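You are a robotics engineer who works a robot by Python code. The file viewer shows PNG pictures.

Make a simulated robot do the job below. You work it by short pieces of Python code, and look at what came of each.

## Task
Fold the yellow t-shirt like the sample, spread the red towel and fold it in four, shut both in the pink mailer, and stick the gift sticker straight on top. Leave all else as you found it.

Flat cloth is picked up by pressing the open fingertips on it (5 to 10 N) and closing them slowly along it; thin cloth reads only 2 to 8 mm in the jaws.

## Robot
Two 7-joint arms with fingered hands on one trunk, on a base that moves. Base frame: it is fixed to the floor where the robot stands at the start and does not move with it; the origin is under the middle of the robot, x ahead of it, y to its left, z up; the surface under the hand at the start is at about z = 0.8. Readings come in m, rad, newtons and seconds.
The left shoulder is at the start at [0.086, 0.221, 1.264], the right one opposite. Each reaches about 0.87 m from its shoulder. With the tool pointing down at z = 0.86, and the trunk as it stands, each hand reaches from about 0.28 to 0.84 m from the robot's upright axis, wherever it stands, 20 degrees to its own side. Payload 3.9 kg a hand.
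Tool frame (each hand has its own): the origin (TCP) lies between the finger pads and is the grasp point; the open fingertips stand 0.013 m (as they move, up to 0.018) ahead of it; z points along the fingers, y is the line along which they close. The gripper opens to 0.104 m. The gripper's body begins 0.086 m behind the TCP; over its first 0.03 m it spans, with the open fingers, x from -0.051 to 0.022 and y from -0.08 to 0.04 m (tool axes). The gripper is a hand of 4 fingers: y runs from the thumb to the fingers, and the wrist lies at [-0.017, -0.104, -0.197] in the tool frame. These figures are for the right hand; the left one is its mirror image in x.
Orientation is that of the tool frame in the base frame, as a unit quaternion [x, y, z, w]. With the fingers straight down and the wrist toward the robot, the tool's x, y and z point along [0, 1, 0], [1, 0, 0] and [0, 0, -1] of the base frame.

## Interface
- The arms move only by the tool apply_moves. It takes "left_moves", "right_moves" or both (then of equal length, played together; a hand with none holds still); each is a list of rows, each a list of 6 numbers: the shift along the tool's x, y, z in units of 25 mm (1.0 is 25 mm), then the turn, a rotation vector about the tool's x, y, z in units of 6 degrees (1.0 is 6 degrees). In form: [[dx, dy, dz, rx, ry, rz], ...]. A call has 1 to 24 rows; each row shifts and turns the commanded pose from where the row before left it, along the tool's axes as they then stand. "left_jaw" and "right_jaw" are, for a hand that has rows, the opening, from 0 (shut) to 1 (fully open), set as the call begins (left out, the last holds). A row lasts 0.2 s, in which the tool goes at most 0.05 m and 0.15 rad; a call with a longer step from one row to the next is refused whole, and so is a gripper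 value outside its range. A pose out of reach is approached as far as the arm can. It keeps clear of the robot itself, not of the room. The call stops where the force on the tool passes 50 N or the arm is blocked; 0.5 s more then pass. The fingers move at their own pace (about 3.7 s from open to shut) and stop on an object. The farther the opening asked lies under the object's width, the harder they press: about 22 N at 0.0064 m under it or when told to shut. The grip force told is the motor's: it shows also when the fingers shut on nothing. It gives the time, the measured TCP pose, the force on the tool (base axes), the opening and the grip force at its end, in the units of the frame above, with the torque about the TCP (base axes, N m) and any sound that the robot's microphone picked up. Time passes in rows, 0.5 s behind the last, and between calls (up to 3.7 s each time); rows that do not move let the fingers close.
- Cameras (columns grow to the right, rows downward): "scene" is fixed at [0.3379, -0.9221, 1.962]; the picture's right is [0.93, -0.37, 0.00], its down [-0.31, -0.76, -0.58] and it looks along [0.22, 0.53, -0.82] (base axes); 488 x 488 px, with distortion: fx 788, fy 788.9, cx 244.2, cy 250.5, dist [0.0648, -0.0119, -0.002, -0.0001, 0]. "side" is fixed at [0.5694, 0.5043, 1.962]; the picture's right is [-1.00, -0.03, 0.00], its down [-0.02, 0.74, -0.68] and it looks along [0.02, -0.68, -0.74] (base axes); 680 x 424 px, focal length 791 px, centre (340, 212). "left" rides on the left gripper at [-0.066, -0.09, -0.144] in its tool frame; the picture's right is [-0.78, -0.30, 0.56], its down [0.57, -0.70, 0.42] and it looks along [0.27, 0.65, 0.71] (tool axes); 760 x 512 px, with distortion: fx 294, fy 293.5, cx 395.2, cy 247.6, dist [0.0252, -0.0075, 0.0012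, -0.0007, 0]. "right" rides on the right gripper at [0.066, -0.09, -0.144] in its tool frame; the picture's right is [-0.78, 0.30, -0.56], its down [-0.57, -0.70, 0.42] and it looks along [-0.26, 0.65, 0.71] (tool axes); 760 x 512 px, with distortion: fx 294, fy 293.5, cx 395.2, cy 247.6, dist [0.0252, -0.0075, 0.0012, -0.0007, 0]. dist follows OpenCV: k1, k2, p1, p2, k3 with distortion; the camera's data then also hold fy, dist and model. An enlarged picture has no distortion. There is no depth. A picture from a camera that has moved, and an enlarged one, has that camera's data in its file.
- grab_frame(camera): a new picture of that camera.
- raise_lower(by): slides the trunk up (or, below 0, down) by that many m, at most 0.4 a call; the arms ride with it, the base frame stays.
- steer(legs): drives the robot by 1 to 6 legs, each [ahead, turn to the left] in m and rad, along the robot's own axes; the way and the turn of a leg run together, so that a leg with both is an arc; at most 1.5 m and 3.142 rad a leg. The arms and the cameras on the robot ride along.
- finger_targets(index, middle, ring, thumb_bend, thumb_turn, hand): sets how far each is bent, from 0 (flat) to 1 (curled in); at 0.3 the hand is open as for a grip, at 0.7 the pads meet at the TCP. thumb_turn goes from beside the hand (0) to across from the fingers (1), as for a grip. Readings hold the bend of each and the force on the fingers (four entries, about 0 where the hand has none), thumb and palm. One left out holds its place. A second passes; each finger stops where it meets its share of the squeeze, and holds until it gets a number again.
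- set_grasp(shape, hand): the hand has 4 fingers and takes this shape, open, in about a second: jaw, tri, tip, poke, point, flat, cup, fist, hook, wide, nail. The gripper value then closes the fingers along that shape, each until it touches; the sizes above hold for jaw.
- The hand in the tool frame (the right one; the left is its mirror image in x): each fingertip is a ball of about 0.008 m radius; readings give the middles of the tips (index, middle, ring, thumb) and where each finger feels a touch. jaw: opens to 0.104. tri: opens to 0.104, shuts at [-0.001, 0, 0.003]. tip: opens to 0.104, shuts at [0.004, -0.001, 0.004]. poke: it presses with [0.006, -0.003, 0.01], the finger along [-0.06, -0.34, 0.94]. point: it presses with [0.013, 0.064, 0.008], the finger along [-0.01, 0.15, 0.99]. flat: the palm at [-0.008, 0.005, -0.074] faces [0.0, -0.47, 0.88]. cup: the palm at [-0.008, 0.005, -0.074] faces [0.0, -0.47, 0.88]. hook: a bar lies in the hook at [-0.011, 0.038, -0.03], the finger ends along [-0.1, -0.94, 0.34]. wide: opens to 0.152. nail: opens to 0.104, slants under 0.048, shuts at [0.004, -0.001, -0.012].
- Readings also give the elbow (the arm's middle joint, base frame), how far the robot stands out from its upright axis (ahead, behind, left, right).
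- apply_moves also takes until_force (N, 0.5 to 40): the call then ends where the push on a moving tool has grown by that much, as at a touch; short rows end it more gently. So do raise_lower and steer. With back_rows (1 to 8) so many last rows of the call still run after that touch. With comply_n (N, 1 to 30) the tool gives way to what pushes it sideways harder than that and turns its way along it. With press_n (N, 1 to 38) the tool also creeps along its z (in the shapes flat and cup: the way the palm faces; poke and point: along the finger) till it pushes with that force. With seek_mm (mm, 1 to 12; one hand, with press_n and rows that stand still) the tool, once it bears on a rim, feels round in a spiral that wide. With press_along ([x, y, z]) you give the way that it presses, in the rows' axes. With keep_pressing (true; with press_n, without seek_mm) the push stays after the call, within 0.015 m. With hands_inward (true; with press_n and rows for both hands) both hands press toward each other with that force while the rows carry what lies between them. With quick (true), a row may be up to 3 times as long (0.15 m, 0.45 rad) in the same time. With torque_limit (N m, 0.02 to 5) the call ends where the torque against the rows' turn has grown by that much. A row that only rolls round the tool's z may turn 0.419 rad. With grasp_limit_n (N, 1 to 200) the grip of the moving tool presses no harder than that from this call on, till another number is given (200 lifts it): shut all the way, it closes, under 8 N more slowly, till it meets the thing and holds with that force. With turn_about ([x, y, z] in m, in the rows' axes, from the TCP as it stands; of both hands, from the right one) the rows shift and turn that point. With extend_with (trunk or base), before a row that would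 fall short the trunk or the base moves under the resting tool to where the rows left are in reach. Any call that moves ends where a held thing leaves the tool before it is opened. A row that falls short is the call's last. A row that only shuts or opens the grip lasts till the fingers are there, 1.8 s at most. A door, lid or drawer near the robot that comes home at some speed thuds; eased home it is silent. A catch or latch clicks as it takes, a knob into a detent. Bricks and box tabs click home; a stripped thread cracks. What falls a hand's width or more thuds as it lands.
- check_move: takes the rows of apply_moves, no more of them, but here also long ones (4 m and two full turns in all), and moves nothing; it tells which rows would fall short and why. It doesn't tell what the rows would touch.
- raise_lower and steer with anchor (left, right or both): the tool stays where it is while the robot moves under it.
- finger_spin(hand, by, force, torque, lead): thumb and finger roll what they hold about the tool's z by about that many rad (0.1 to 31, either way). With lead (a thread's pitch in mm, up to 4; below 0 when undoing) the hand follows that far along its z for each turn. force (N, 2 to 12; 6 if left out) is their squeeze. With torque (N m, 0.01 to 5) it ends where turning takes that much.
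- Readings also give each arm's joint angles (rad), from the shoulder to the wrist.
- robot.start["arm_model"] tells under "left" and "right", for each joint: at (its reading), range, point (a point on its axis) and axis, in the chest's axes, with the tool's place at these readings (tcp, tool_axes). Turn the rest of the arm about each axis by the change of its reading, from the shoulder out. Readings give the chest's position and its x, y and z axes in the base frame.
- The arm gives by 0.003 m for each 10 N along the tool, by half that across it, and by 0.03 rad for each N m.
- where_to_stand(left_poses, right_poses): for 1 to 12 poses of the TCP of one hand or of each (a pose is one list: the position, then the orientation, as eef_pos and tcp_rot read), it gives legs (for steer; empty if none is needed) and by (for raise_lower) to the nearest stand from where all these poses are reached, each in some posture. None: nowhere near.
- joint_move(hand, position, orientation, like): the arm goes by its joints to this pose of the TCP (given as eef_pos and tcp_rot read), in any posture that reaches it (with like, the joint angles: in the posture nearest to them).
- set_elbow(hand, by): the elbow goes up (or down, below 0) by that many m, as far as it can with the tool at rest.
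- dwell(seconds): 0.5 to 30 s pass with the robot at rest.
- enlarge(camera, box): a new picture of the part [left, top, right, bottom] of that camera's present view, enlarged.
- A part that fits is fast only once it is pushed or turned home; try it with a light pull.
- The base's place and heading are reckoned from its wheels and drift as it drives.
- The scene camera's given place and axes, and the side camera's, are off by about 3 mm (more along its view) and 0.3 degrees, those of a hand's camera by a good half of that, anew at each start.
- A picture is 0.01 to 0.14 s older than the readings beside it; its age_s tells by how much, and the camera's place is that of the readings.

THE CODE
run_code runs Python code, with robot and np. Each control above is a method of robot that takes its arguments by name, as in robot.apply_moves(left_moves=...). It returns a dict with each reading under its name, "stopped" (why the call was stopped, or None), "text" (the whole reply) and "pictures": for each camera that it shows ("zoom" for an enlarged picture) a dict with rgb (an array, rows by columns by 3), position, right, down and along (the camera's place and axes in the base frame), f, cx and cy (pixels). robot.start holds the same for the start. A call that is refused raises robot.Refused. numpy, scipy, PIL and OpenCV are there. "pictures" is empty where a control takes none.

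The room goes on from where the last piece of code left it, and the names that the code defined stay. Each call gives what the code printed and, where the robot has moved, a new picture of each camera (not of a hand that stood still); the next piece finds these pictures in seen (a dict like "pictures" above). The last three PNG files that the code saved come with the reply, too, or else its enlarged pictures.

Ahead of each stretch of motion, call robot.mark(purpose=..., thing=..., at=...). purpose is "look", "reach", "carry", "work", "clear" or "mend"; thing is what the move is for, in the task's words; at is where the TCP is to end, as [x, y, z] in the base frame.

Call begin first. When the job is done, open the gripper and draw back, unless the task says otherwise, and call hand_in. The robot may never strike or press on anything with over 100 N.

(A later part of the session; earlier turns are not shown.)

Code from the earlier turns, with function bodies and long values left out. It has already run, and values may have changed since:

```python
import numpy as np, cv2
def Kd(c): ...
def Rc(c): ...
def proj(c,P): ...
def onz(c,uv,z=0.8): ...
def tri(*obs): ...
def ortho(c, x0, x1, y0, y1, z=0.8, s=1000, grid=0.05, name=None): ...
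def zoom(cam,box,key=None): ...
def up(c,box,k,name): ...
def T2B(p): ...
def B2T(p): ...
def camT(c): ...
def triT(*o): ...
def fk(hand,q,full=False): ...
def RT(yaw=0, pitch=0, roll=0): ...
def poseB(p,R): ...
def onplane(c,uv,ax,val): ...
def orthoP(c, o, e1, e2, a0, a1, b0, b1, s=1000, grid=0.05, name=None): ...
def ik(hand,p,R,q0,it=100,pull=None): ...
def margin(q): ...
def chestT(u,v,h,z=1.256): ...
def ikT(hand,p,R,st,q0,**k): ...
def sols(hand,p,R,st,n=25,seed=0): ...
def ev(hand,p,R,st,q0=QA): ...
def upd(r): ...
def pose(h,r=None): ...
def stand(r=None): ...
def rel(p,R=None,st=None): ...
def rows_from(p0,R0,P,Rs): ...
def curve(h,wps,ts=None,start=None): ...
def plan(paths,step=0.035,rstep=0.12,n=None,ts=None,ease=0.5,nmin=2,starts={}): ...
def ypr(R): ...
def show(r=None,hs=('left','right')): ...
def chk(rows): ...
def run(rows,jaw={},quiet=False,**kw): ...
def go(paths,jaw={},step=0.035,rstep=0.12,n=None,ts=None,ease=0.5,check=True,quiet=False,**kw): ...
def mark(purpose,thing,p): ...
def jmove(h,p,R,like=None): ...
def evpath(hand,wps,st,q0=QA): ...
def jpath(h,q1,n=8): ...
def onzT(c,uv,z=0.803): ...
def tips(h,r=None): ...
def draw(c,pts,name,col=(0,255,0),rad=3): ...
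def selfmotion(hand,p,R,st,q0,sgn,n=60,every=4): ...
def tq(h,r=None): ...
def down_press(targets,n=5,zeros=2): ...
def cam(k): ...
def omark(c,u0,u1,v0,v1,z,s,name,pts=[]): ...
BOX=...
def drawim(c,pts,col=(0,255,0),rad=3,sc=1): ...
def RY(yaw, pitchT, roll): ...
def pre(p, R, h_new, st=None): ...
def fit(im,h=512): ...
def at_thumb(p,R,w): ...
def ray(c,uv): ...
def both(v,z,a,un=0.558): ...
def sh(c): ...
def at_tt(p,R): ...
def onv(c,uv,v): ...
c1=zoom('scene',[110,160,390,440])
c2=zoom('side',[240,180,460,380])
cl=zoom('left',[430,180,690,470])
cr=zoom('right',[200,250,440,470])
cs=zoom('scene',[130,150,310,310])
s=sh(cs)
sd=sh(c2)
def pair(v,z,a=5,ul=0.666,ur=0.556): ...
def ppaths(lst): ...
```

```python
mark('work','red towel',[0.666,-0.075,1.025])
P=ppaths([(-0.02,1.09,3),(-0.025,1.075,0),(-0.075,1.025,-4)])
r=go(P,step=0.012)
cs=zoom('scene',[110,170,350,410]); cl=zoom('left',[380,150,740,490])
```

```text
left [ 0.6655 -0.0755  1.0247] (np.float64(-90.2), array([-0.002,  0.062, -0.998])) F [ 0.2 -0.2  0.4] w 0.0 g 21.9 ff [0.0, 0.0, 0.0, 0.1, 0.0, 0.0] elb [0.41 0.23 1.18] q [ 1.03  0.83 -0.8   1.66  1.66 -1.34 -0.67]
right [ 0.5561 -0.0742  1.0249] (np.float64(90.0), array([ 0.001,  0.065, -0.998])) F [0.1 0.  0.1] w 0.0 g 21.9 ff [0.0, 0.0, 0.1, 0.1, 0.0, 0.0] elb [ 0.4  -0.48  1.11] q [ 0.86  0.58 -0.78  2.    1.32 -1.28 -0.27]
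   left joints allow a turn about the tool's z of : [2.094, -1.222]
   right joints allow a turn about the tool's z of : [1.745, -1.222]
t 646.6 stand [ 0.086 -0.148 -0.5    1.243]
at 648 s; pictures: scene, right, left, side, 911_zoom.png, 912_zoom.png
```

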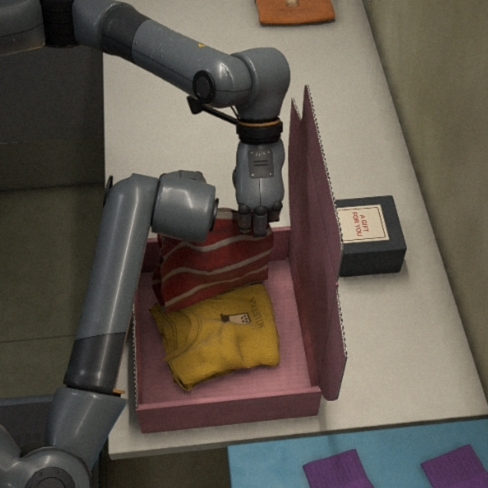

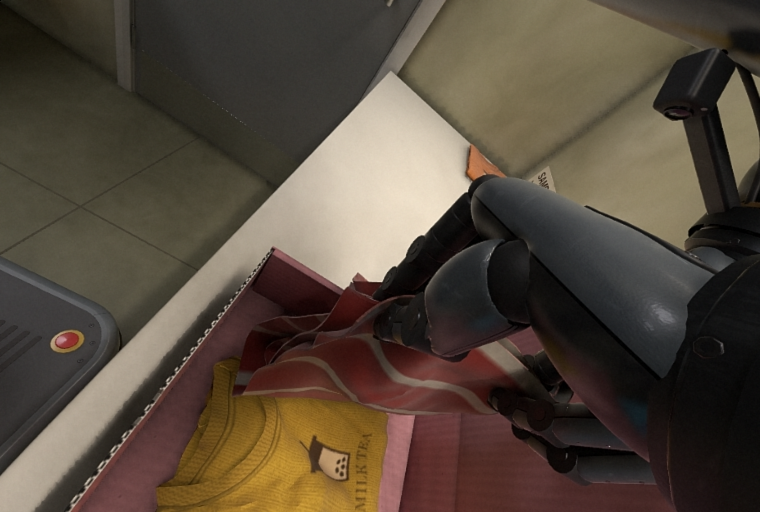

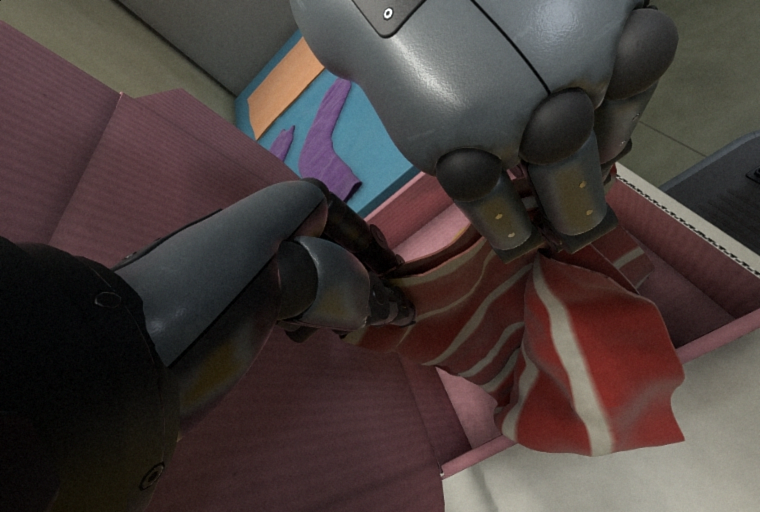

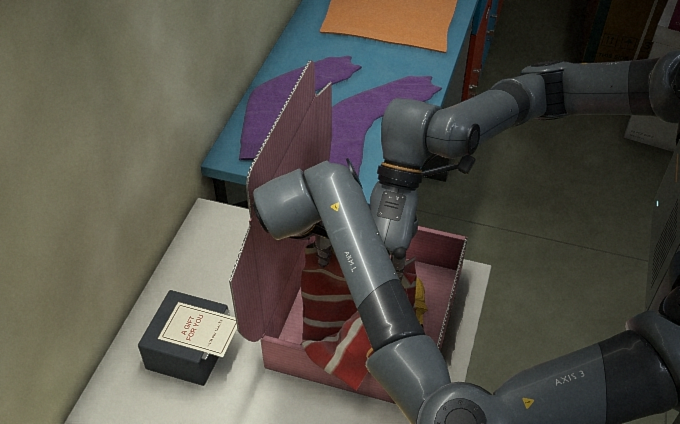

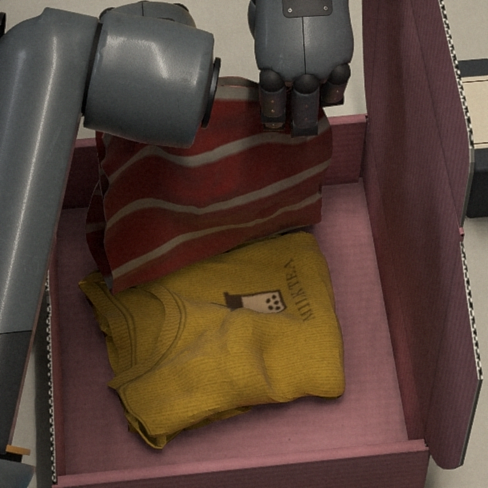

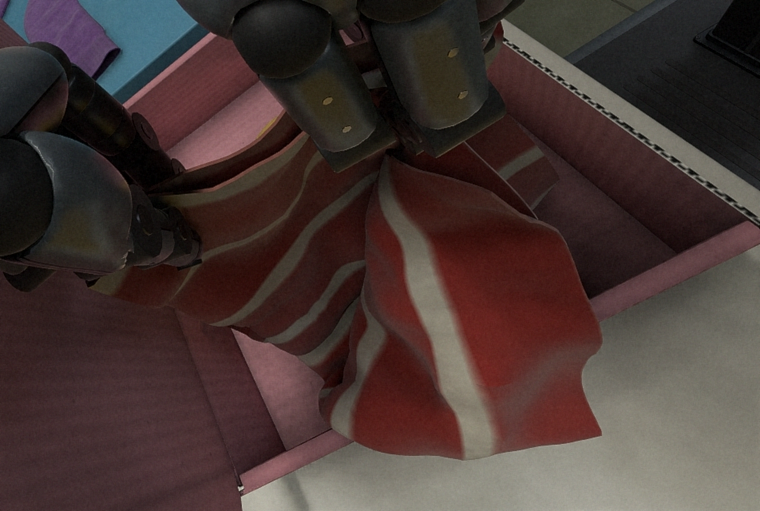

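```python
cr=zoom('right',[190,260,450,440]); c2=zoom('side',[260,230,470,420])
s=sh(cs)
```

```text
at 648 s; pictures: 914_zoom.png, 915_zoom.png
```

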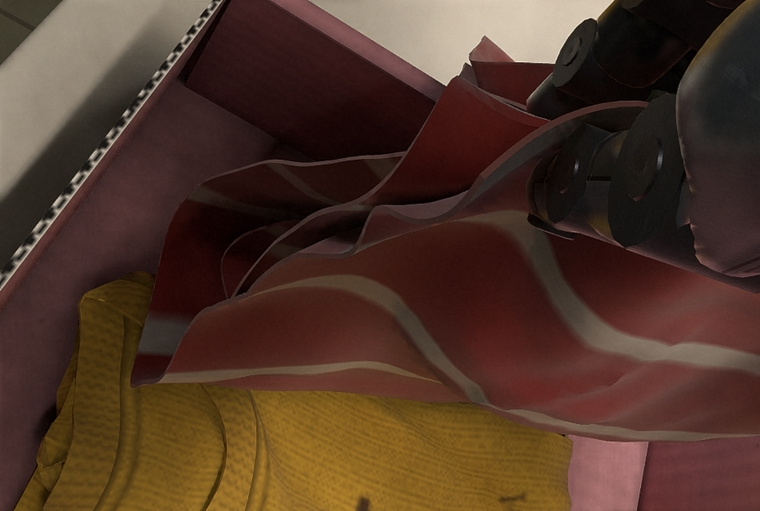

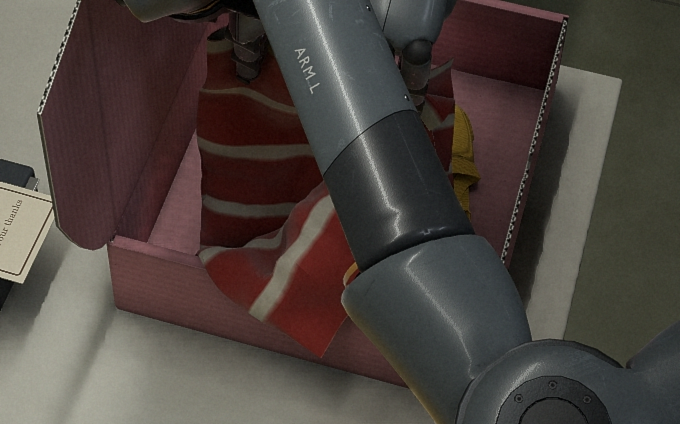

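```python
print('near 0.18',triT((cr,(135,380)),(s,(112,288))))
print('far .18?',triT((sh(c2),(204,215)),(s,(320,195))))
print('far .12?',triT((sh(c2),(199,148)),(s,(327,170))))
for uv in [(160,335),(195,195),(135,380)]:
    print(uv,[np.round(onzT(cr,uv,z),3) for z in (0.845,0.86,0.88)])
for uv in [(320,222),(320,195),(112,290)]:
    print(uv,[np.round(onzT(s,uv,z),3) for z in (0.83,0.845,0.86,0.88)])
```

```text
near 0.18 (array([ 0.5226, -0.1146,  0.8452]), [0.0008, 0.0008])
far .18? (array([ 0.6982, -0.0544,  0.8612]), [0.0003, 0.0003])
far .12? (array([ 0.7028, -0.0706,  0.921 ]), [0.0023, 0.0023])
(160, 335) [array([[ 0.523, -0.1  ,  0.845]]), array([[ 0.521, -0.104,  0.86 ]]), array([[ 0.519, -0.109,  0.88 ]])]
(195, 195) [array([[ 0.507, -0.057,  0.845]]), array([[ 0.506, -0.063,  0.86 ]]), array([[ 0.505, -0.07 ,  0.88 ]])]
(135, 380) [array([[ 0.523, -0.114,  0.845]]), array([[ 0.522, -0.117,  0.86 ]]), array([[ 0.52 , -0.121,  0.88 ]])]
(320, 222) [array([[ 0.698, -0.061,  0.83 ]]), array([[ 0.697, -0.07 ,  0.845]]), array([[ 0.695, -0.08 ,  0.86 ]]), array([[ 0.693, -0.093,  0.88 ]])]
(320, 195) [array([[ 0.702, -0.034,  0.83 ]]), array([[ 0.7  , -0.044,  0.845]]), array([[ 0.699, -0.054,  0.86 ]]), array([[ 0.696, -0.067,  0.88 ]])]
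(112, 290) [array([[ 0.521, -0.108,  0.83 ]]), array([[ 0.522, -0.117,  0.845]]), array([[ 0.522, -0.126,  0.86 ]]), array([[ 0.523, -0.138,  0.88 ]])]
at 648 s; pictures: none, as the robot has not moved
```

```python
mark('work','red towel',[0.666,-0.11,0.965])
P=ppaths([(-0.045,1.045,-4),(-0.03,1.03,-4),(-0.035,1.005,-5),(-0.07,0.985,-6),(-0.11,0.965,-8)])
r=go(P,step=0.011)
cs=zoom('scene',[110,190,350,430]); cr=zoom('right',[170,240,470,450]); cl=zoom('left',[380,150,740,490])
```

```text
left [ 0.666  -0.1089  0.9645] (np.float64(-90.2), array([ 0.002,  0.145, -0.989])) F [ 0.1 -0.3  0.5] w 0.0 g 22.1 ff [0.0, 0.0, 0.0, 0.0, 0.1, 0.1] elb [0.42 0.2  1.16] q [ 1.03  0.71 -0.93  1.59  1.52 -1.28 -0.63]
right [ 0.5565 -0.1103  0.9644] (np.float64(90.0), array([ 0.002,  0.143, -0.99 ])) F [ 0.1 -0.1  0.3] w 0.0 g 22.1 ff [0.0, 0.0, 0.1, 0.1, 0.0, 0.0] elb [ 0.36 -0.51  1.08] q [ 0.68  0.67 -0.78  2.01  1.34 -1.15 -0.46]
   left joints allow a turn about the tool's z of : [1.396, -1.222]
   right joints allow a turn about the tool's z of : [2.094, -1.222]
t 652.3 stand [ 0.086 -0.148 -0.5    1.243]
at 653 s; pictures: scene, right, left, side, 918_zoom.png, 919_zoom.png, 920_zoom.png
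```

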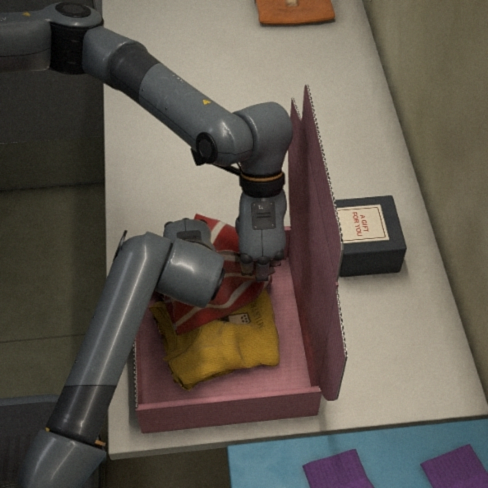

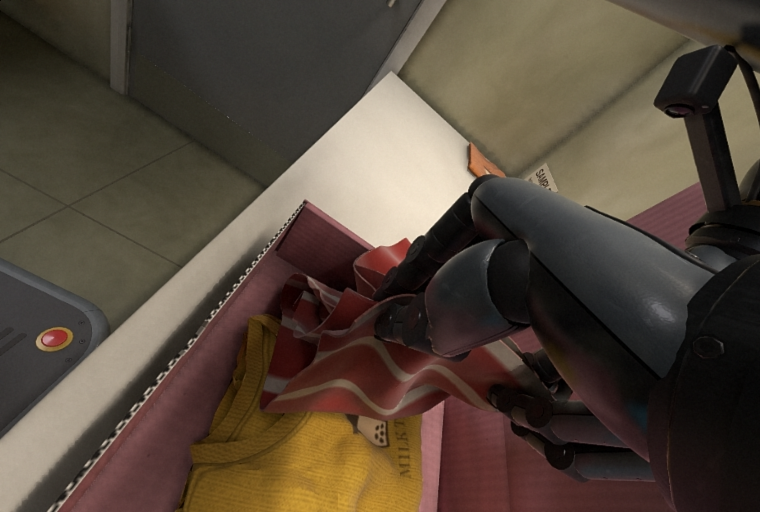

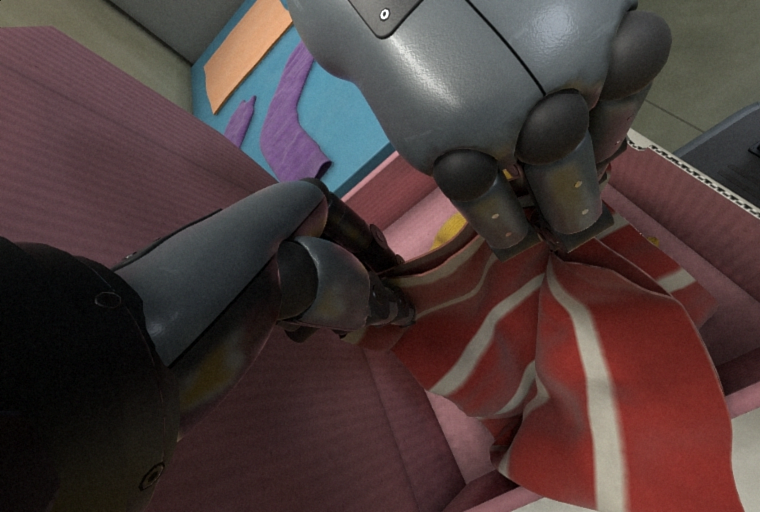

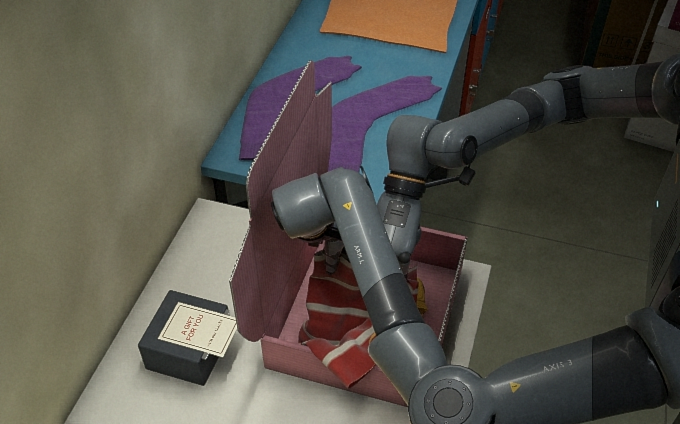

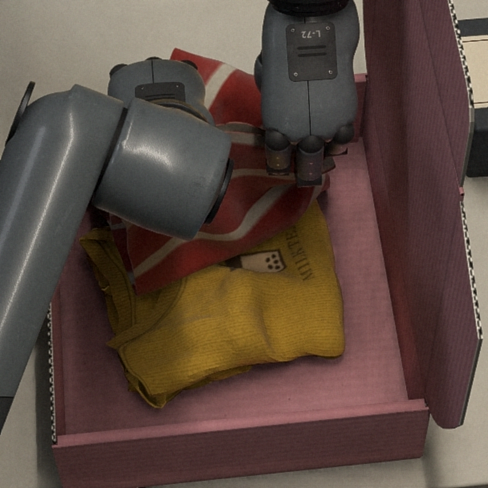

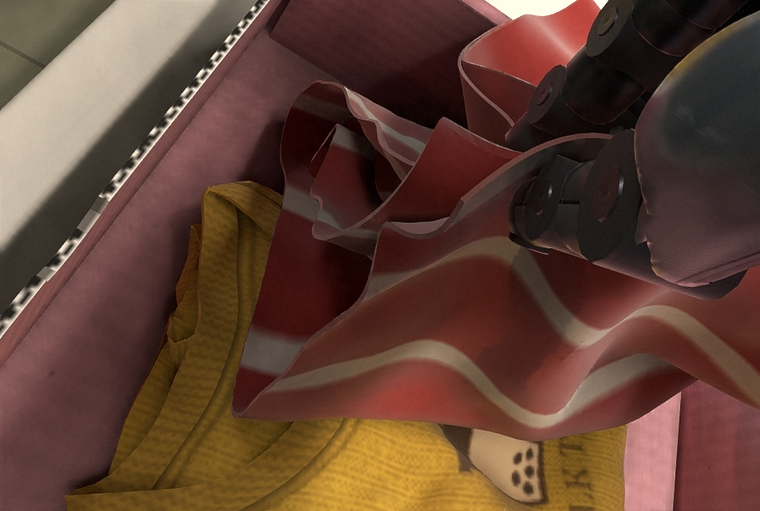

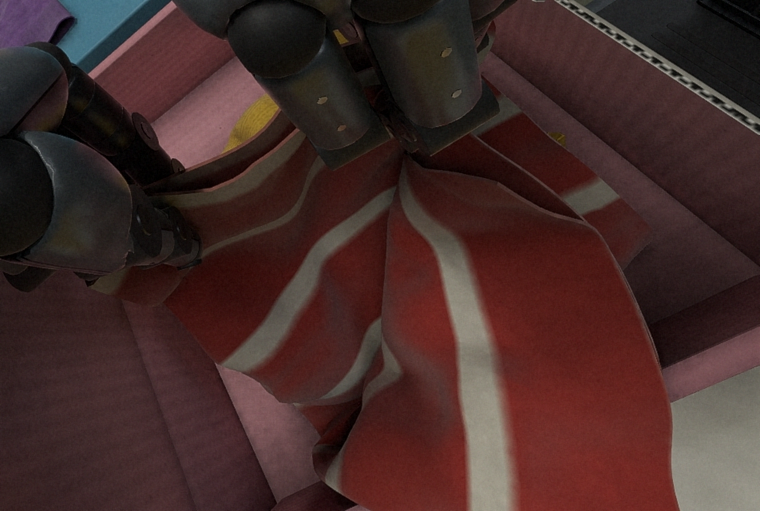

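```python
s=sh(cs)
print('near 0.135',triT((cr,(236,414)),(s,(137,293))))
for uv in [(245,350),(285,198),(315,85)]:
    print(uv,[np.round(onzT(cr,uv,z),3) for z in (0.845,0.86,0.88)])
c2=zoom('side',[260,230,470,420])
print('red far corner',triT((sh(c2),(290,355)),(s,(175,49))))
```

```text
near 0.135 (array([ 0.5399, -0.1544,  0.8385]), [0.001, 0.001])
(245, 350) [array([[ 0.533, -0.139,  0.845]]), array([[ 0.53 , -0.144,  0.86 ]]), array([[ 0.527, -0.15 ,  0.88 ]])]
(285, 198) [array([[ 0.519, -0.09 ,  0.845]]), array([[ 0.517, -0.098,  0.86 ]]), array([[ 0.515, -0.108,  0.88 ]])]
(315, 85) [array([[ 0.506, -0.043,  0.845]]), array([[ 0.505, -0.054,  0.86 ]]), array([[ 0.504, -0.068,  0.88 ]])]
red far corner (array([0.5925, 0.0518, 0.8846]), [0.0052, 0.0052])
at 653 s; pictures: 922_zoom.png
```

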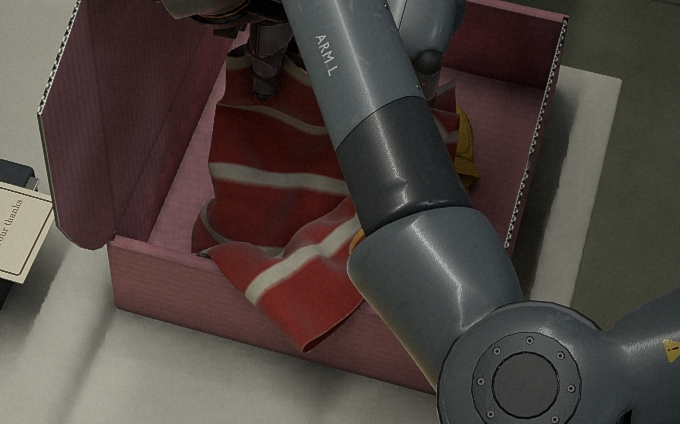

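```python
mark('mend','red towel',[0.664,-0.19,0.91])
P=ppaths([(-0.05,1.07,-4),(0.02,1.135,0),(0.085,1.145,0),(0.095,1.11,0),(0.065,1.06,-2)])
r=go(P,step=0.022,quiet=True)
cs=zoom('scene',[110,130,370,390]); c2=zoom('side',[240,200,480,424]); cr=zoom('right',[140,200,500,480])
```

```text
at 662 s; pictures: scene, right, left, side, 925_zoom.png, 926_zoom.png, 927_zoom.png
```

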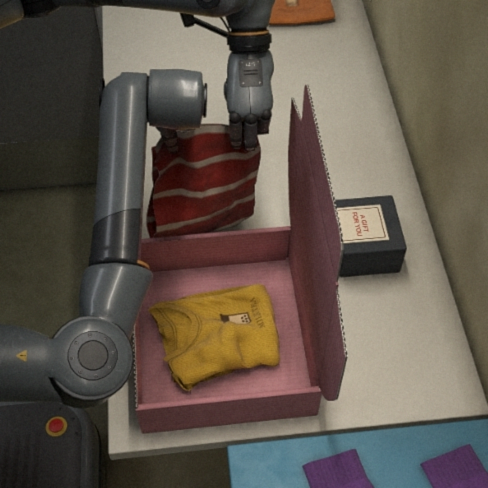

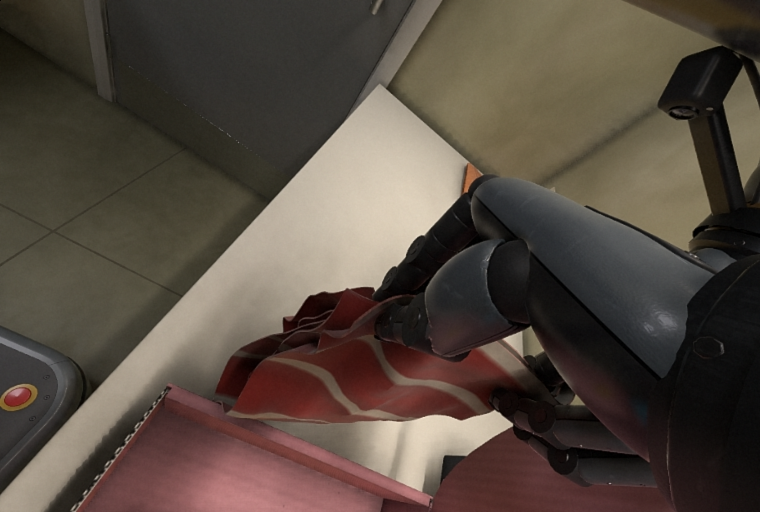

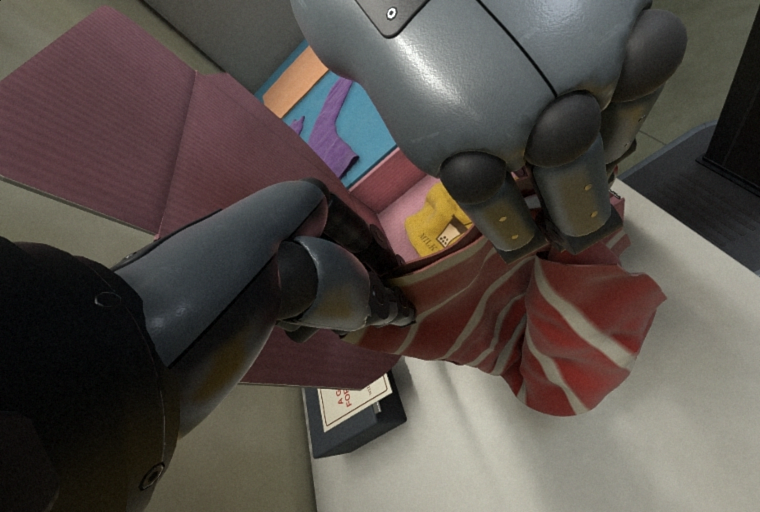

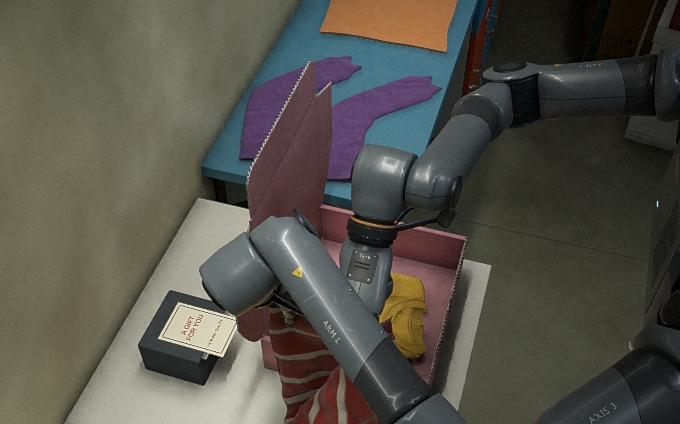

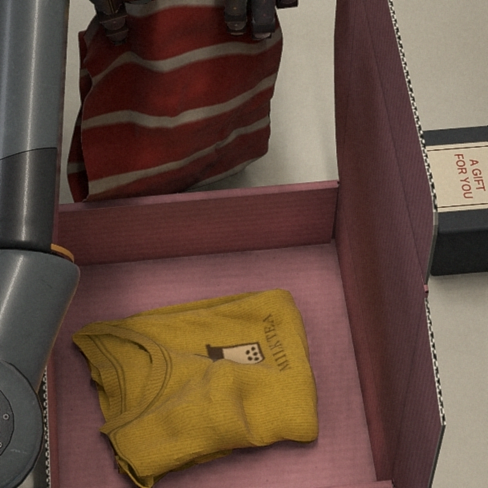

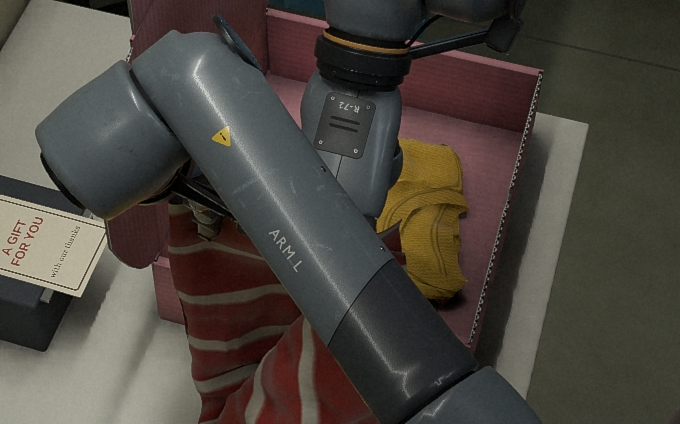

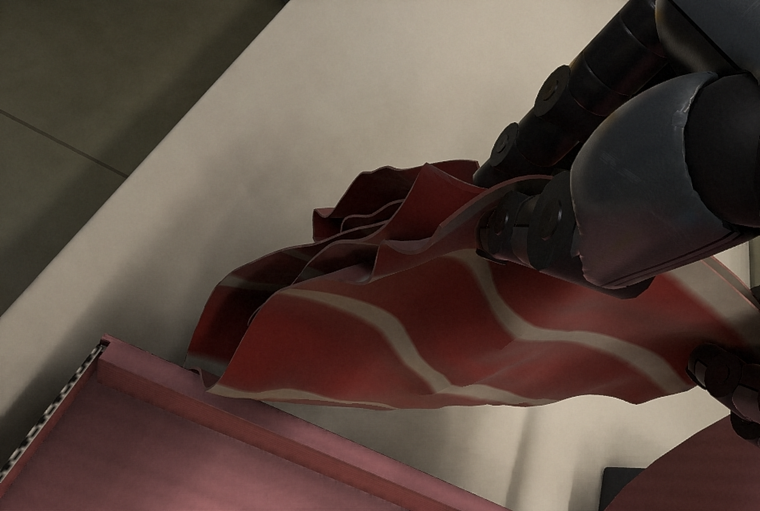

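```python
mark('work','red towel',[0.67,-0.20,0.905])
P=ppaths([(0.072,1.03,-3,0.668,0.558),(0.045,1.0,-5,0.67,0.56),(0.0,0.975,-7,0.67,0.56),(-0.08,0.94,-10,0.67,0.56),(-0.15,0.915,-12,0.67,0.56),(-0.20,0.905,-12,0.67,0.56)])
r=go(P,step=0.016)
cs=zoom('scene',[110,190,350,430]); c2=zoom('side',[240,200,480,424]); cr=zoom('right',[140,150,500,430])
```

```text
left [ 0.6706 -0.1982  0.9038] (np.float64(-89.9), array([ 0.001,  0.213, -0.977])) F [0.3 0.5 0.2] w 0.0 g 21.9 ff [0.0, 0.0, 0.1, 0.1, 0.0, 0.0] elb [0.44 0.11 1.14] q [ 1.09  0.4  -1.05  1.32  1.35 -1.22 -0.58]
right [ 0.5602 -0.1995  0.9043] (np.float64(90.0), array([ 0.002,  0.207, -0.978])) F [ 0.2 -0.   0.3] w 0.0 g 21.9 ff [0.0, 0.0, 0.0, 0.1, 0.0, 0.0] elb [ 0.32 -0.58  1.11] q [ 0.58  0.95 -0.81  1.98  1.64 -0.94 -0.8 ]
   left joints allow a turn about the tool's z of : [0.698, -1.222]
   right joints allow a turn about the tool's z of : [2.618, -1.222]
t 669.1 stand [ 0.086 -0.148 -0.5    1.243]
at 669 s; pictures: scene, right, left, side, 931_zoom.png, 932_zoom.png, 933_zoom.png
```

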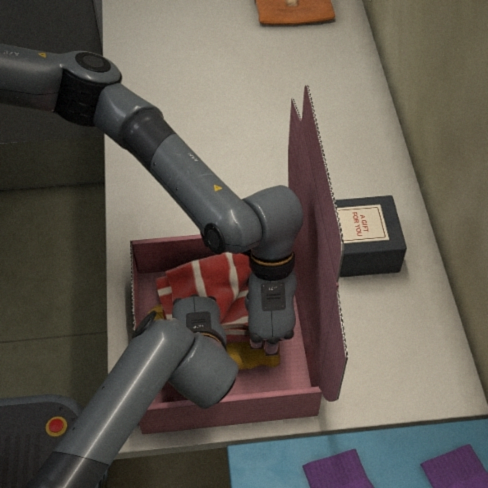

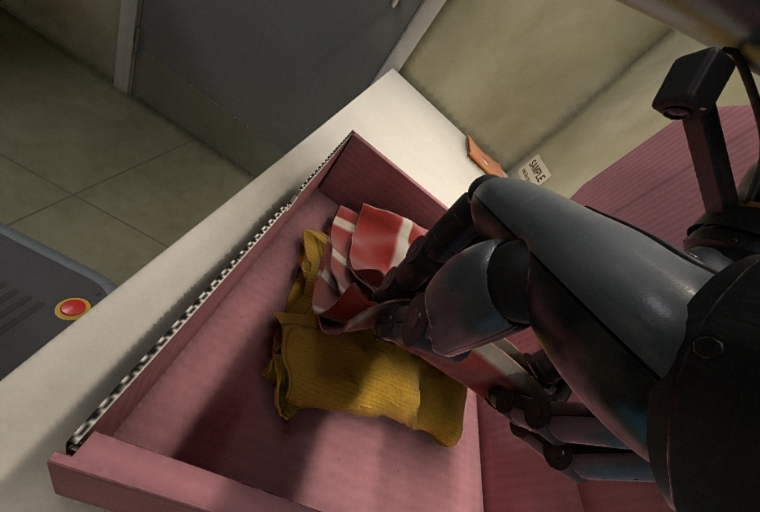

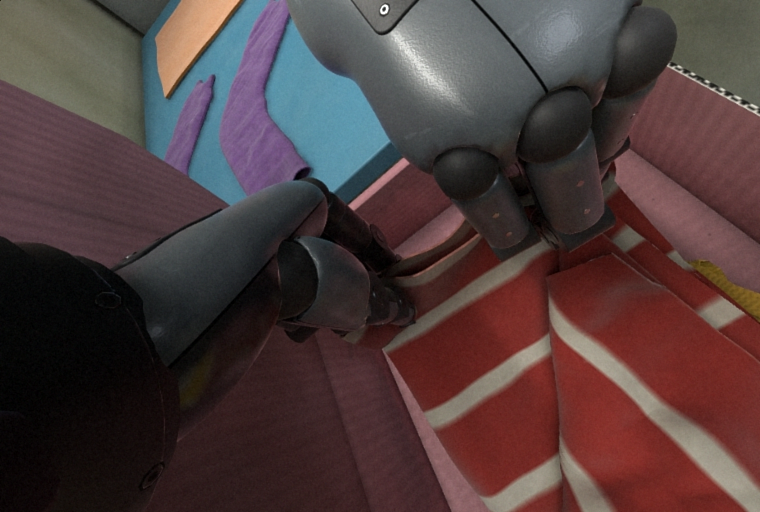

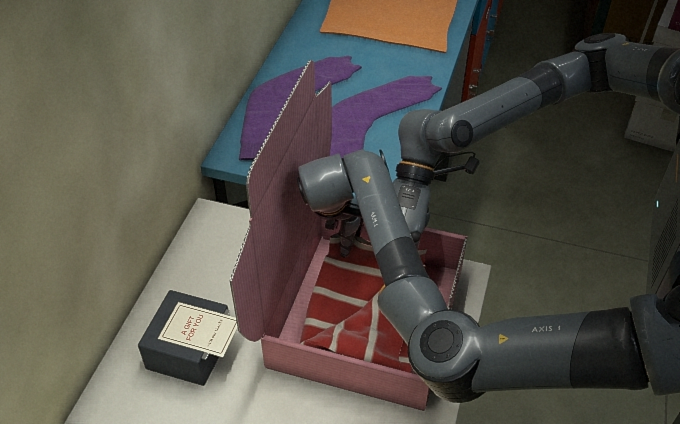

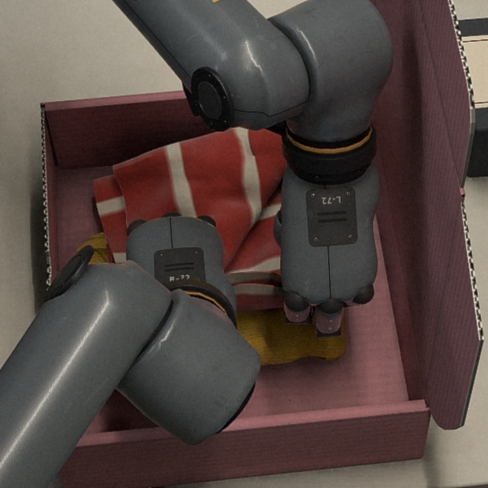

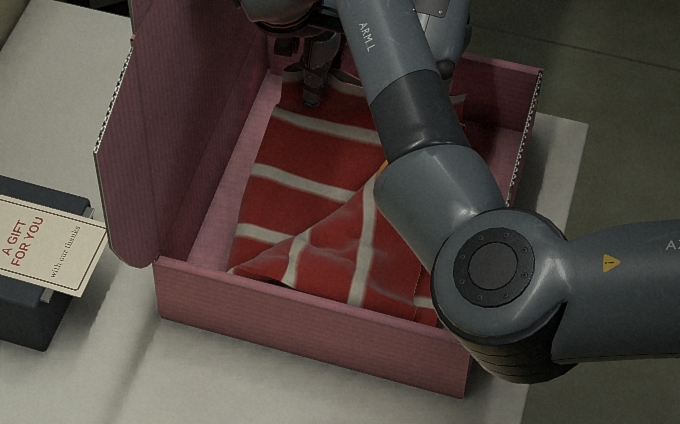

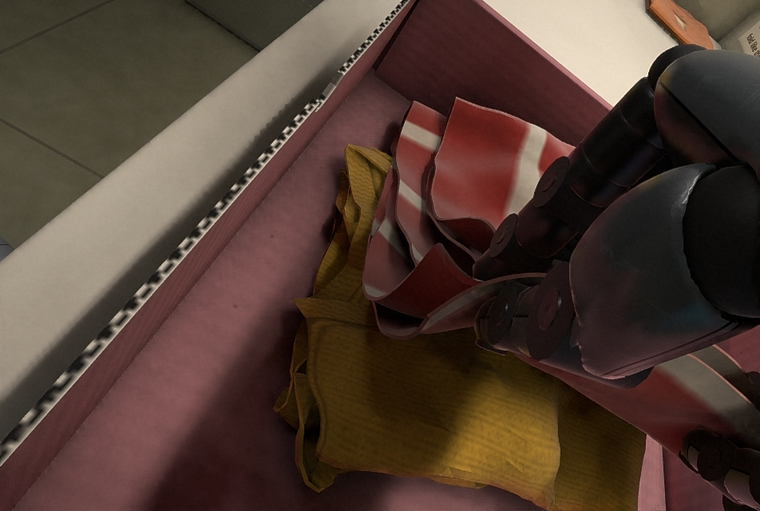

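```python
s=sh(cs); sd=sh(c2)
print('near fold',triT((cr,(414,100)),(s,(93,181))))
print('red far corner',triT((cr,(456,97)),(s,(112,165))))
for uv in [(228,271),(240,228),(251,168),(272,115)]:
    print('far edge',uv,[np.round(onzT(sd,uv,z)[0],3) for z in (0.845,0.86,0.875)])
for uv in [(378,168),(300,240),(355,300),(415,315)]:
    print('diag',uv,[np.round(onzT(sd,uv,z)[0],3) for z in (0.845,0.86,0.875)])
print('stripe far edge',triT((sd,(355,303)),(s,(173,145))))
print('stripe2 far edge',triT((sd,(288,285)),(s,(240,130))))
```

```text
near fold (array([ 0.5075, -0.0366,  0.8267]), [0.001, 0.001])
red far corner (array([ 0.5257, -0.0357,  0.8467]), [0.0006, 0.0006])
far edge (228, 271) [array([ 0.696, -0.031,  0.845]), array([ 0.692, -0.022,  0.86 ]), array([ 0.689, -0.013,  0.875])]
far edge (240, 228) [array([ 0.701, -0.078,  0.845]), array([ 0.697, -0.068,  0.86 ]), array([ 0.693, -0.058,  0.875])]
far edge (251, 168) [array([ 0.713, -0.144,  0.845]), array([ 0.709, -0.134,  0.86 ]), array([ 0.705, -0.123,  0.875])]
far edge (272, 115) [array([ 0.714, -0.211,  0.845]), array([ 0.71 , -0.199,  0.86 ]), array([ 0.706, -0.188,  0.875])]
diag (378, 168) [array([ 0.6  , -0.18 ,  0.845]), array([ 0.598, -0.168,  0.86 ]), array([ 0.595, -0.157,  0.875])]
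diag (300, 240) [array([ 0.645, -0.081,  0.845]), array([ 0.642, -0.072,  0.86 ]), array([ 0.639, -0.062,  0.875])]
diag (355, 300) [array([ 0.581, -0.036,  0.845]), array([ 0.579, -0.027,  0.86 ]), array([ 0.577, -0.018,  0.875])]
diag (415, 315) [array([ 0.528, -0.037,  0.845]), array([ 0.527, -0.028,  0.86 ]), array([ 0.525, -0.019,  0.875])]
stripe far edge (array([ 0.5787, -0.0271,  0.855 ]), [0.0003, 0.0003])
stripe2 far edge (array([ 0.6365, -0.0229,  0.8622]), [0.0014, 0.0014])
at 669 s; pictures: none, as the robot has not moved
```

```python
mark('work','red towel',[0.668,-0.238,0.874])
r=go({'left':[(np.array([0.668,-0.238,0.874]),RT(-90,-9,0))],'right':[(np.array([0.561,-0.228,0.895]),RT(90,12,0))]},step=0.011,quiet=True)
mark('clear','red towel',[0.668,-0.236,0.945])
rows=plan({'left':[(np.array([0.668,-0.240,0.880]),RT(-90,-8,0))]},n=9)
r=run(rows,jaw={'left':0.45},quiet=True)
print(tips('left'))
r=go({'left':[(np.array([0.668,-0.244,0.905]),RT(-90,-6,0)),(np.array([0.668,-0.24,0.945]),RT(-90,-3,0))]},step=0.014)
cs=zoom('scene',[110,190,350,430]); cr=zoom('right',[140,130,500,410]); cl=zoom('left',[360,200,760,512])
```

```text
[[ 0.6581 -0.2709  0.8724]
 [ 0.6787 -0.2703  0.8722]
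 [ 0.6979 -0.2407  0.9352]
 [ 0.668  -0.2062  0.8818]]
left [ 0.6684 -0.2396  0.9454] (np.float64(-89.9), array([-0.001,  0.052, -0.999])) F [ 0.5 -0.2  0.2] w 0.0469 g 0.2 ff [0.1, 0.1, 0.0, 0.1, 0.0, 0.0] elb [0.44 0.11 1.14] q [ 1.09  0.39 -0.97  1.35  1.42 -1.18 -0.57]
right [ 0.5609 -0.2274  0.895 ] (np.float64(90.0), array([ 0.002,  0.207, -0.978])) F [ 0.2 -0.   0.6] w 0.0 g 21.7 ff [0.1, 0.1, 0.0, 0.0, 0.0, 0.1] elb [ 0.3  -0.59  1.11] q [ 0.54  0.99 -0.77  1.96  1.7  -0.96 -0.88]
   left joints allow a turn about the tool's z of : [0.698, -1.222]
t 675.1 stand [ 0.086 -0.148 -0.5    1.242]
at 675 s; pictures: scene, right, left, side, 940_zoom.png, 941_zoom.png, 942_zoom.png
```

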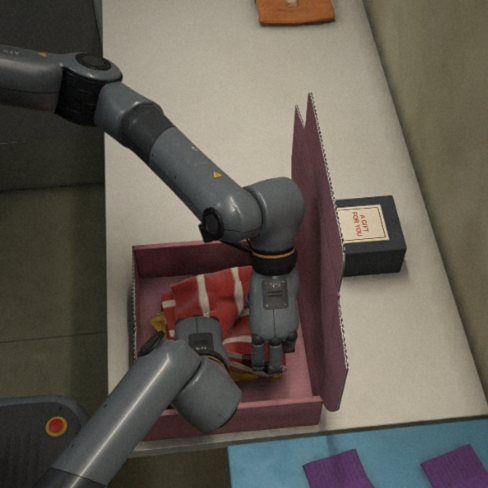

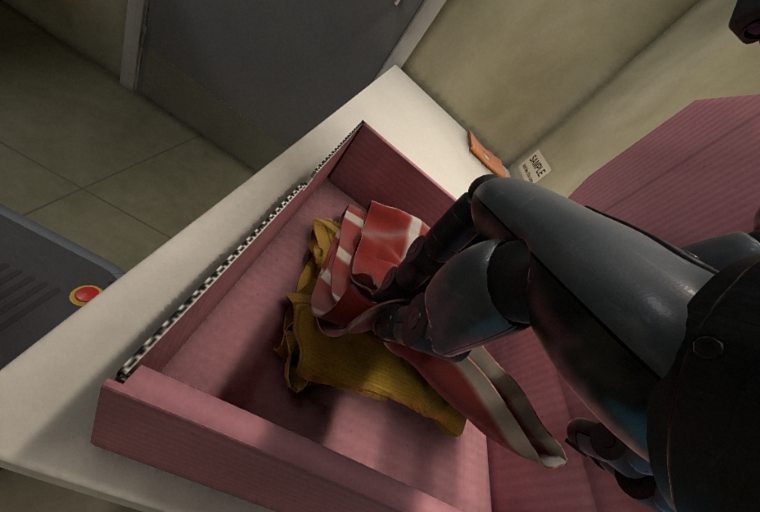

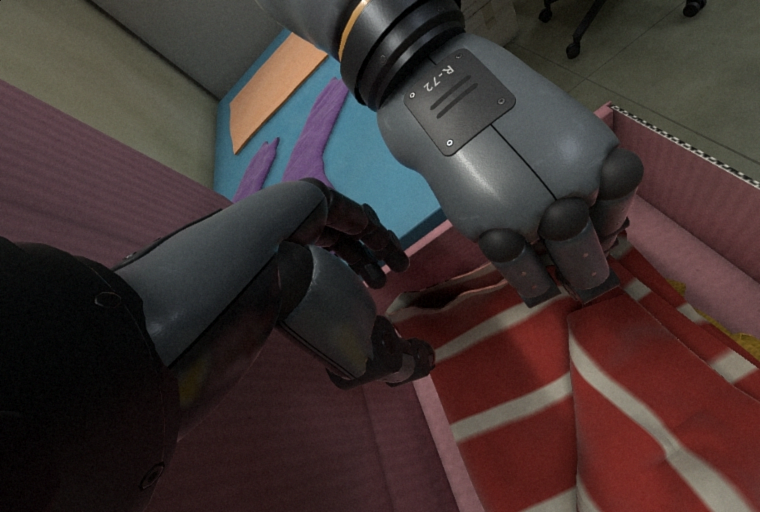

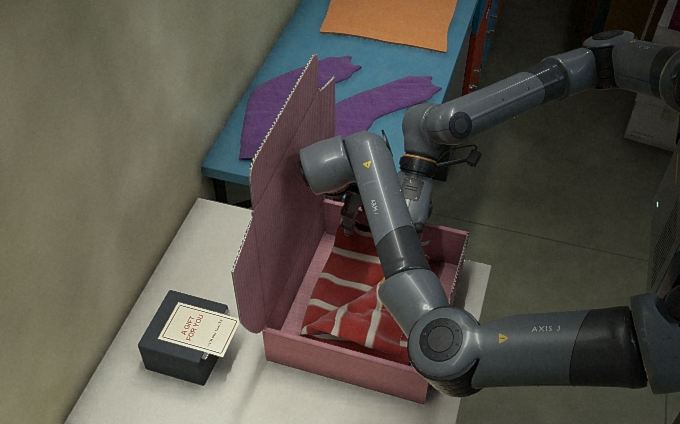

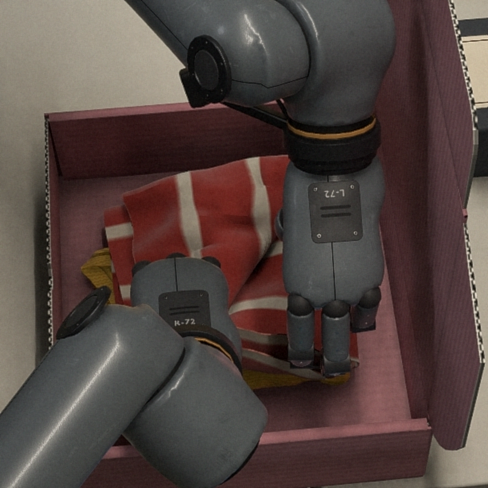

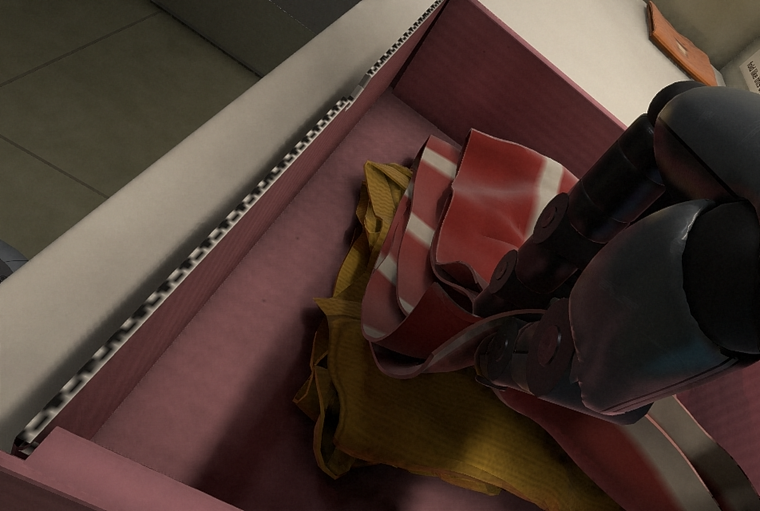

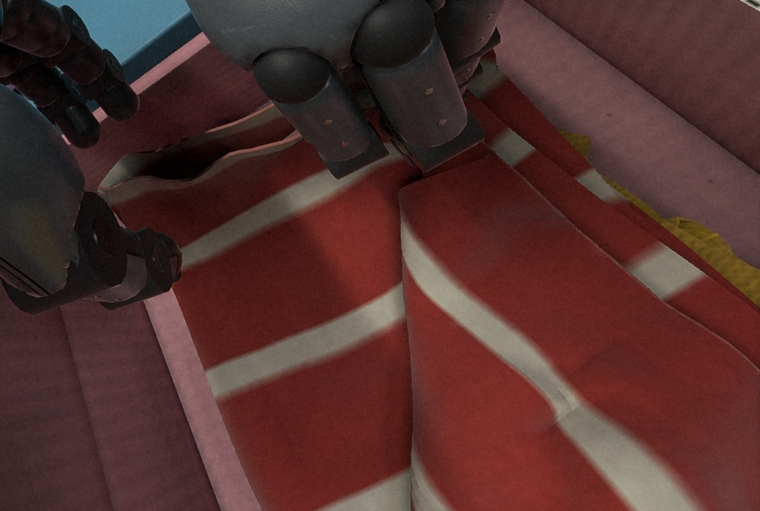

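```python
s=sh(cs); c2=zoom('side',[240,200,480,424]); sd=sh(c2)
print('box LF rim',triT((cr,(447,-4)),(s,(47,114))), onzT(s,(47,114),0.888))
print('box RB rim',onzT(s,(430,418),0.888))
print('near fold',triT((cr,(429,135)),(s,(105,211))))
print('red far corner',triT((cr,(471,128)),(s,(124,196))))
print('stripe tube',triT((cr,(553,160)),(s,(183,173))))
print('white far corner',triT((cam('right'),(563,461)),(cl,(100,190))))
print(BOX)
```

```text
box LF rim (array([0.4745, 0.0027, 0.8738]), [0.0019, 0.0019]) [[ 0.4777 -0.0076  0.888 ]]
box RB rim [[ 0.7455 -0.3097  0.888 ]]
near fold (array([ 0.5155, -0.0671,  0.8262]), [0.0016, 0.0016])
red far corner (array([ 0.5324, -0.0684,  0.849 ]), [0.0022, 0.0022])
stripe tube (array([ 0.5835, -0.06  ,  0.862 ]), [0.0011, 0.0011])
white far corner (array([ 0.6995, -0.2625,  0.903 ]), [0.0007, 0.0007])
[[ 0.47  -0.003  0.888]
 [ 0.47  -0.307  0.888]
 [ 0.744 -0.307  0.888]
 [ 0.744 -0.003  0.888]
 [ 0.47  -0.003  0.8  ]
 [ 0.744 -0.015  1.157]
 [ 0.744 -0.296  1.157]
 [ 0.418 -0.336  0.8  ]]
at 675 s; pictures: 944_zoom.png
```

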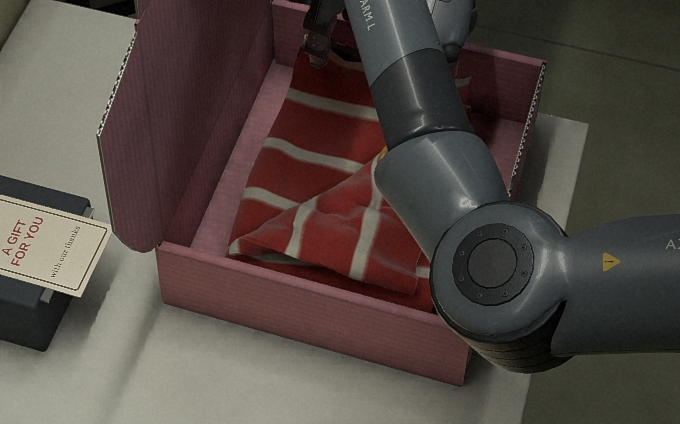

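```python
mark('reach','red towel',[0.568,-0.078,0.915])
r=go({'left':[(np.array([0.65,-0.17,0.955]),RT(-85,0,0)),(np.array([0.59,-0.095,0.94]),RT(-70,5,0)),(np.array([0.570,-0.078,0.915]),RT(-65,6,0))]},step=0.02)
cl=zoom('left',[380,230,680,450]); cr=zoom('right',[280,150,480,310]); c2=zoom('side',[260,240,460,400])
print(tips('left'))
```

```text
left [ 0.5704 -0.078   0.9145] (np.float64(-65.3), array([ 0.041, -0.1  , -0.994])) F [ 0.2 -0.1  0.4] w 0.0469 g 0.2 ff [0.1, 0.1, 0.0, 0.0, 0.0, 0.1] elb [0.29 0.3  1.1 ] q [ 0.47  1.   -0.8   2.16  1.1  -0.87 -0.12]
right [ 0.561  -0.2273  0.895 ] (np.float64(90.0), array([ 0.002,  0.207, -0.978])) F [-0.1  0.2  0.3] w 0.0 g 22.3 ff [0.0, 0.0, 0.0, 0.0, 0.0, 0.0] elb [ 0.3  -0.59  1.11] q [ 0.54  0.99 -0.77  1.96  1.7  -0.95 -0.88]
   left joints allow a turn about the tool's z of : [3.316, -2.094]
t 678.7 stand [ 0.086 -0.148 -0.5    1.243]
[[ 0.5747 -0.1113  0.9143]
 [ 0.5931 -0.1021  0.9138]
 [ 0.5927 -0.0541  0.9677]
 [ 0.5566 -0.048   0.9077]]
at 679 s; pictures: scene, left, side, 948_zoom.png, 949_zoom.png, 950_zoom.png
```

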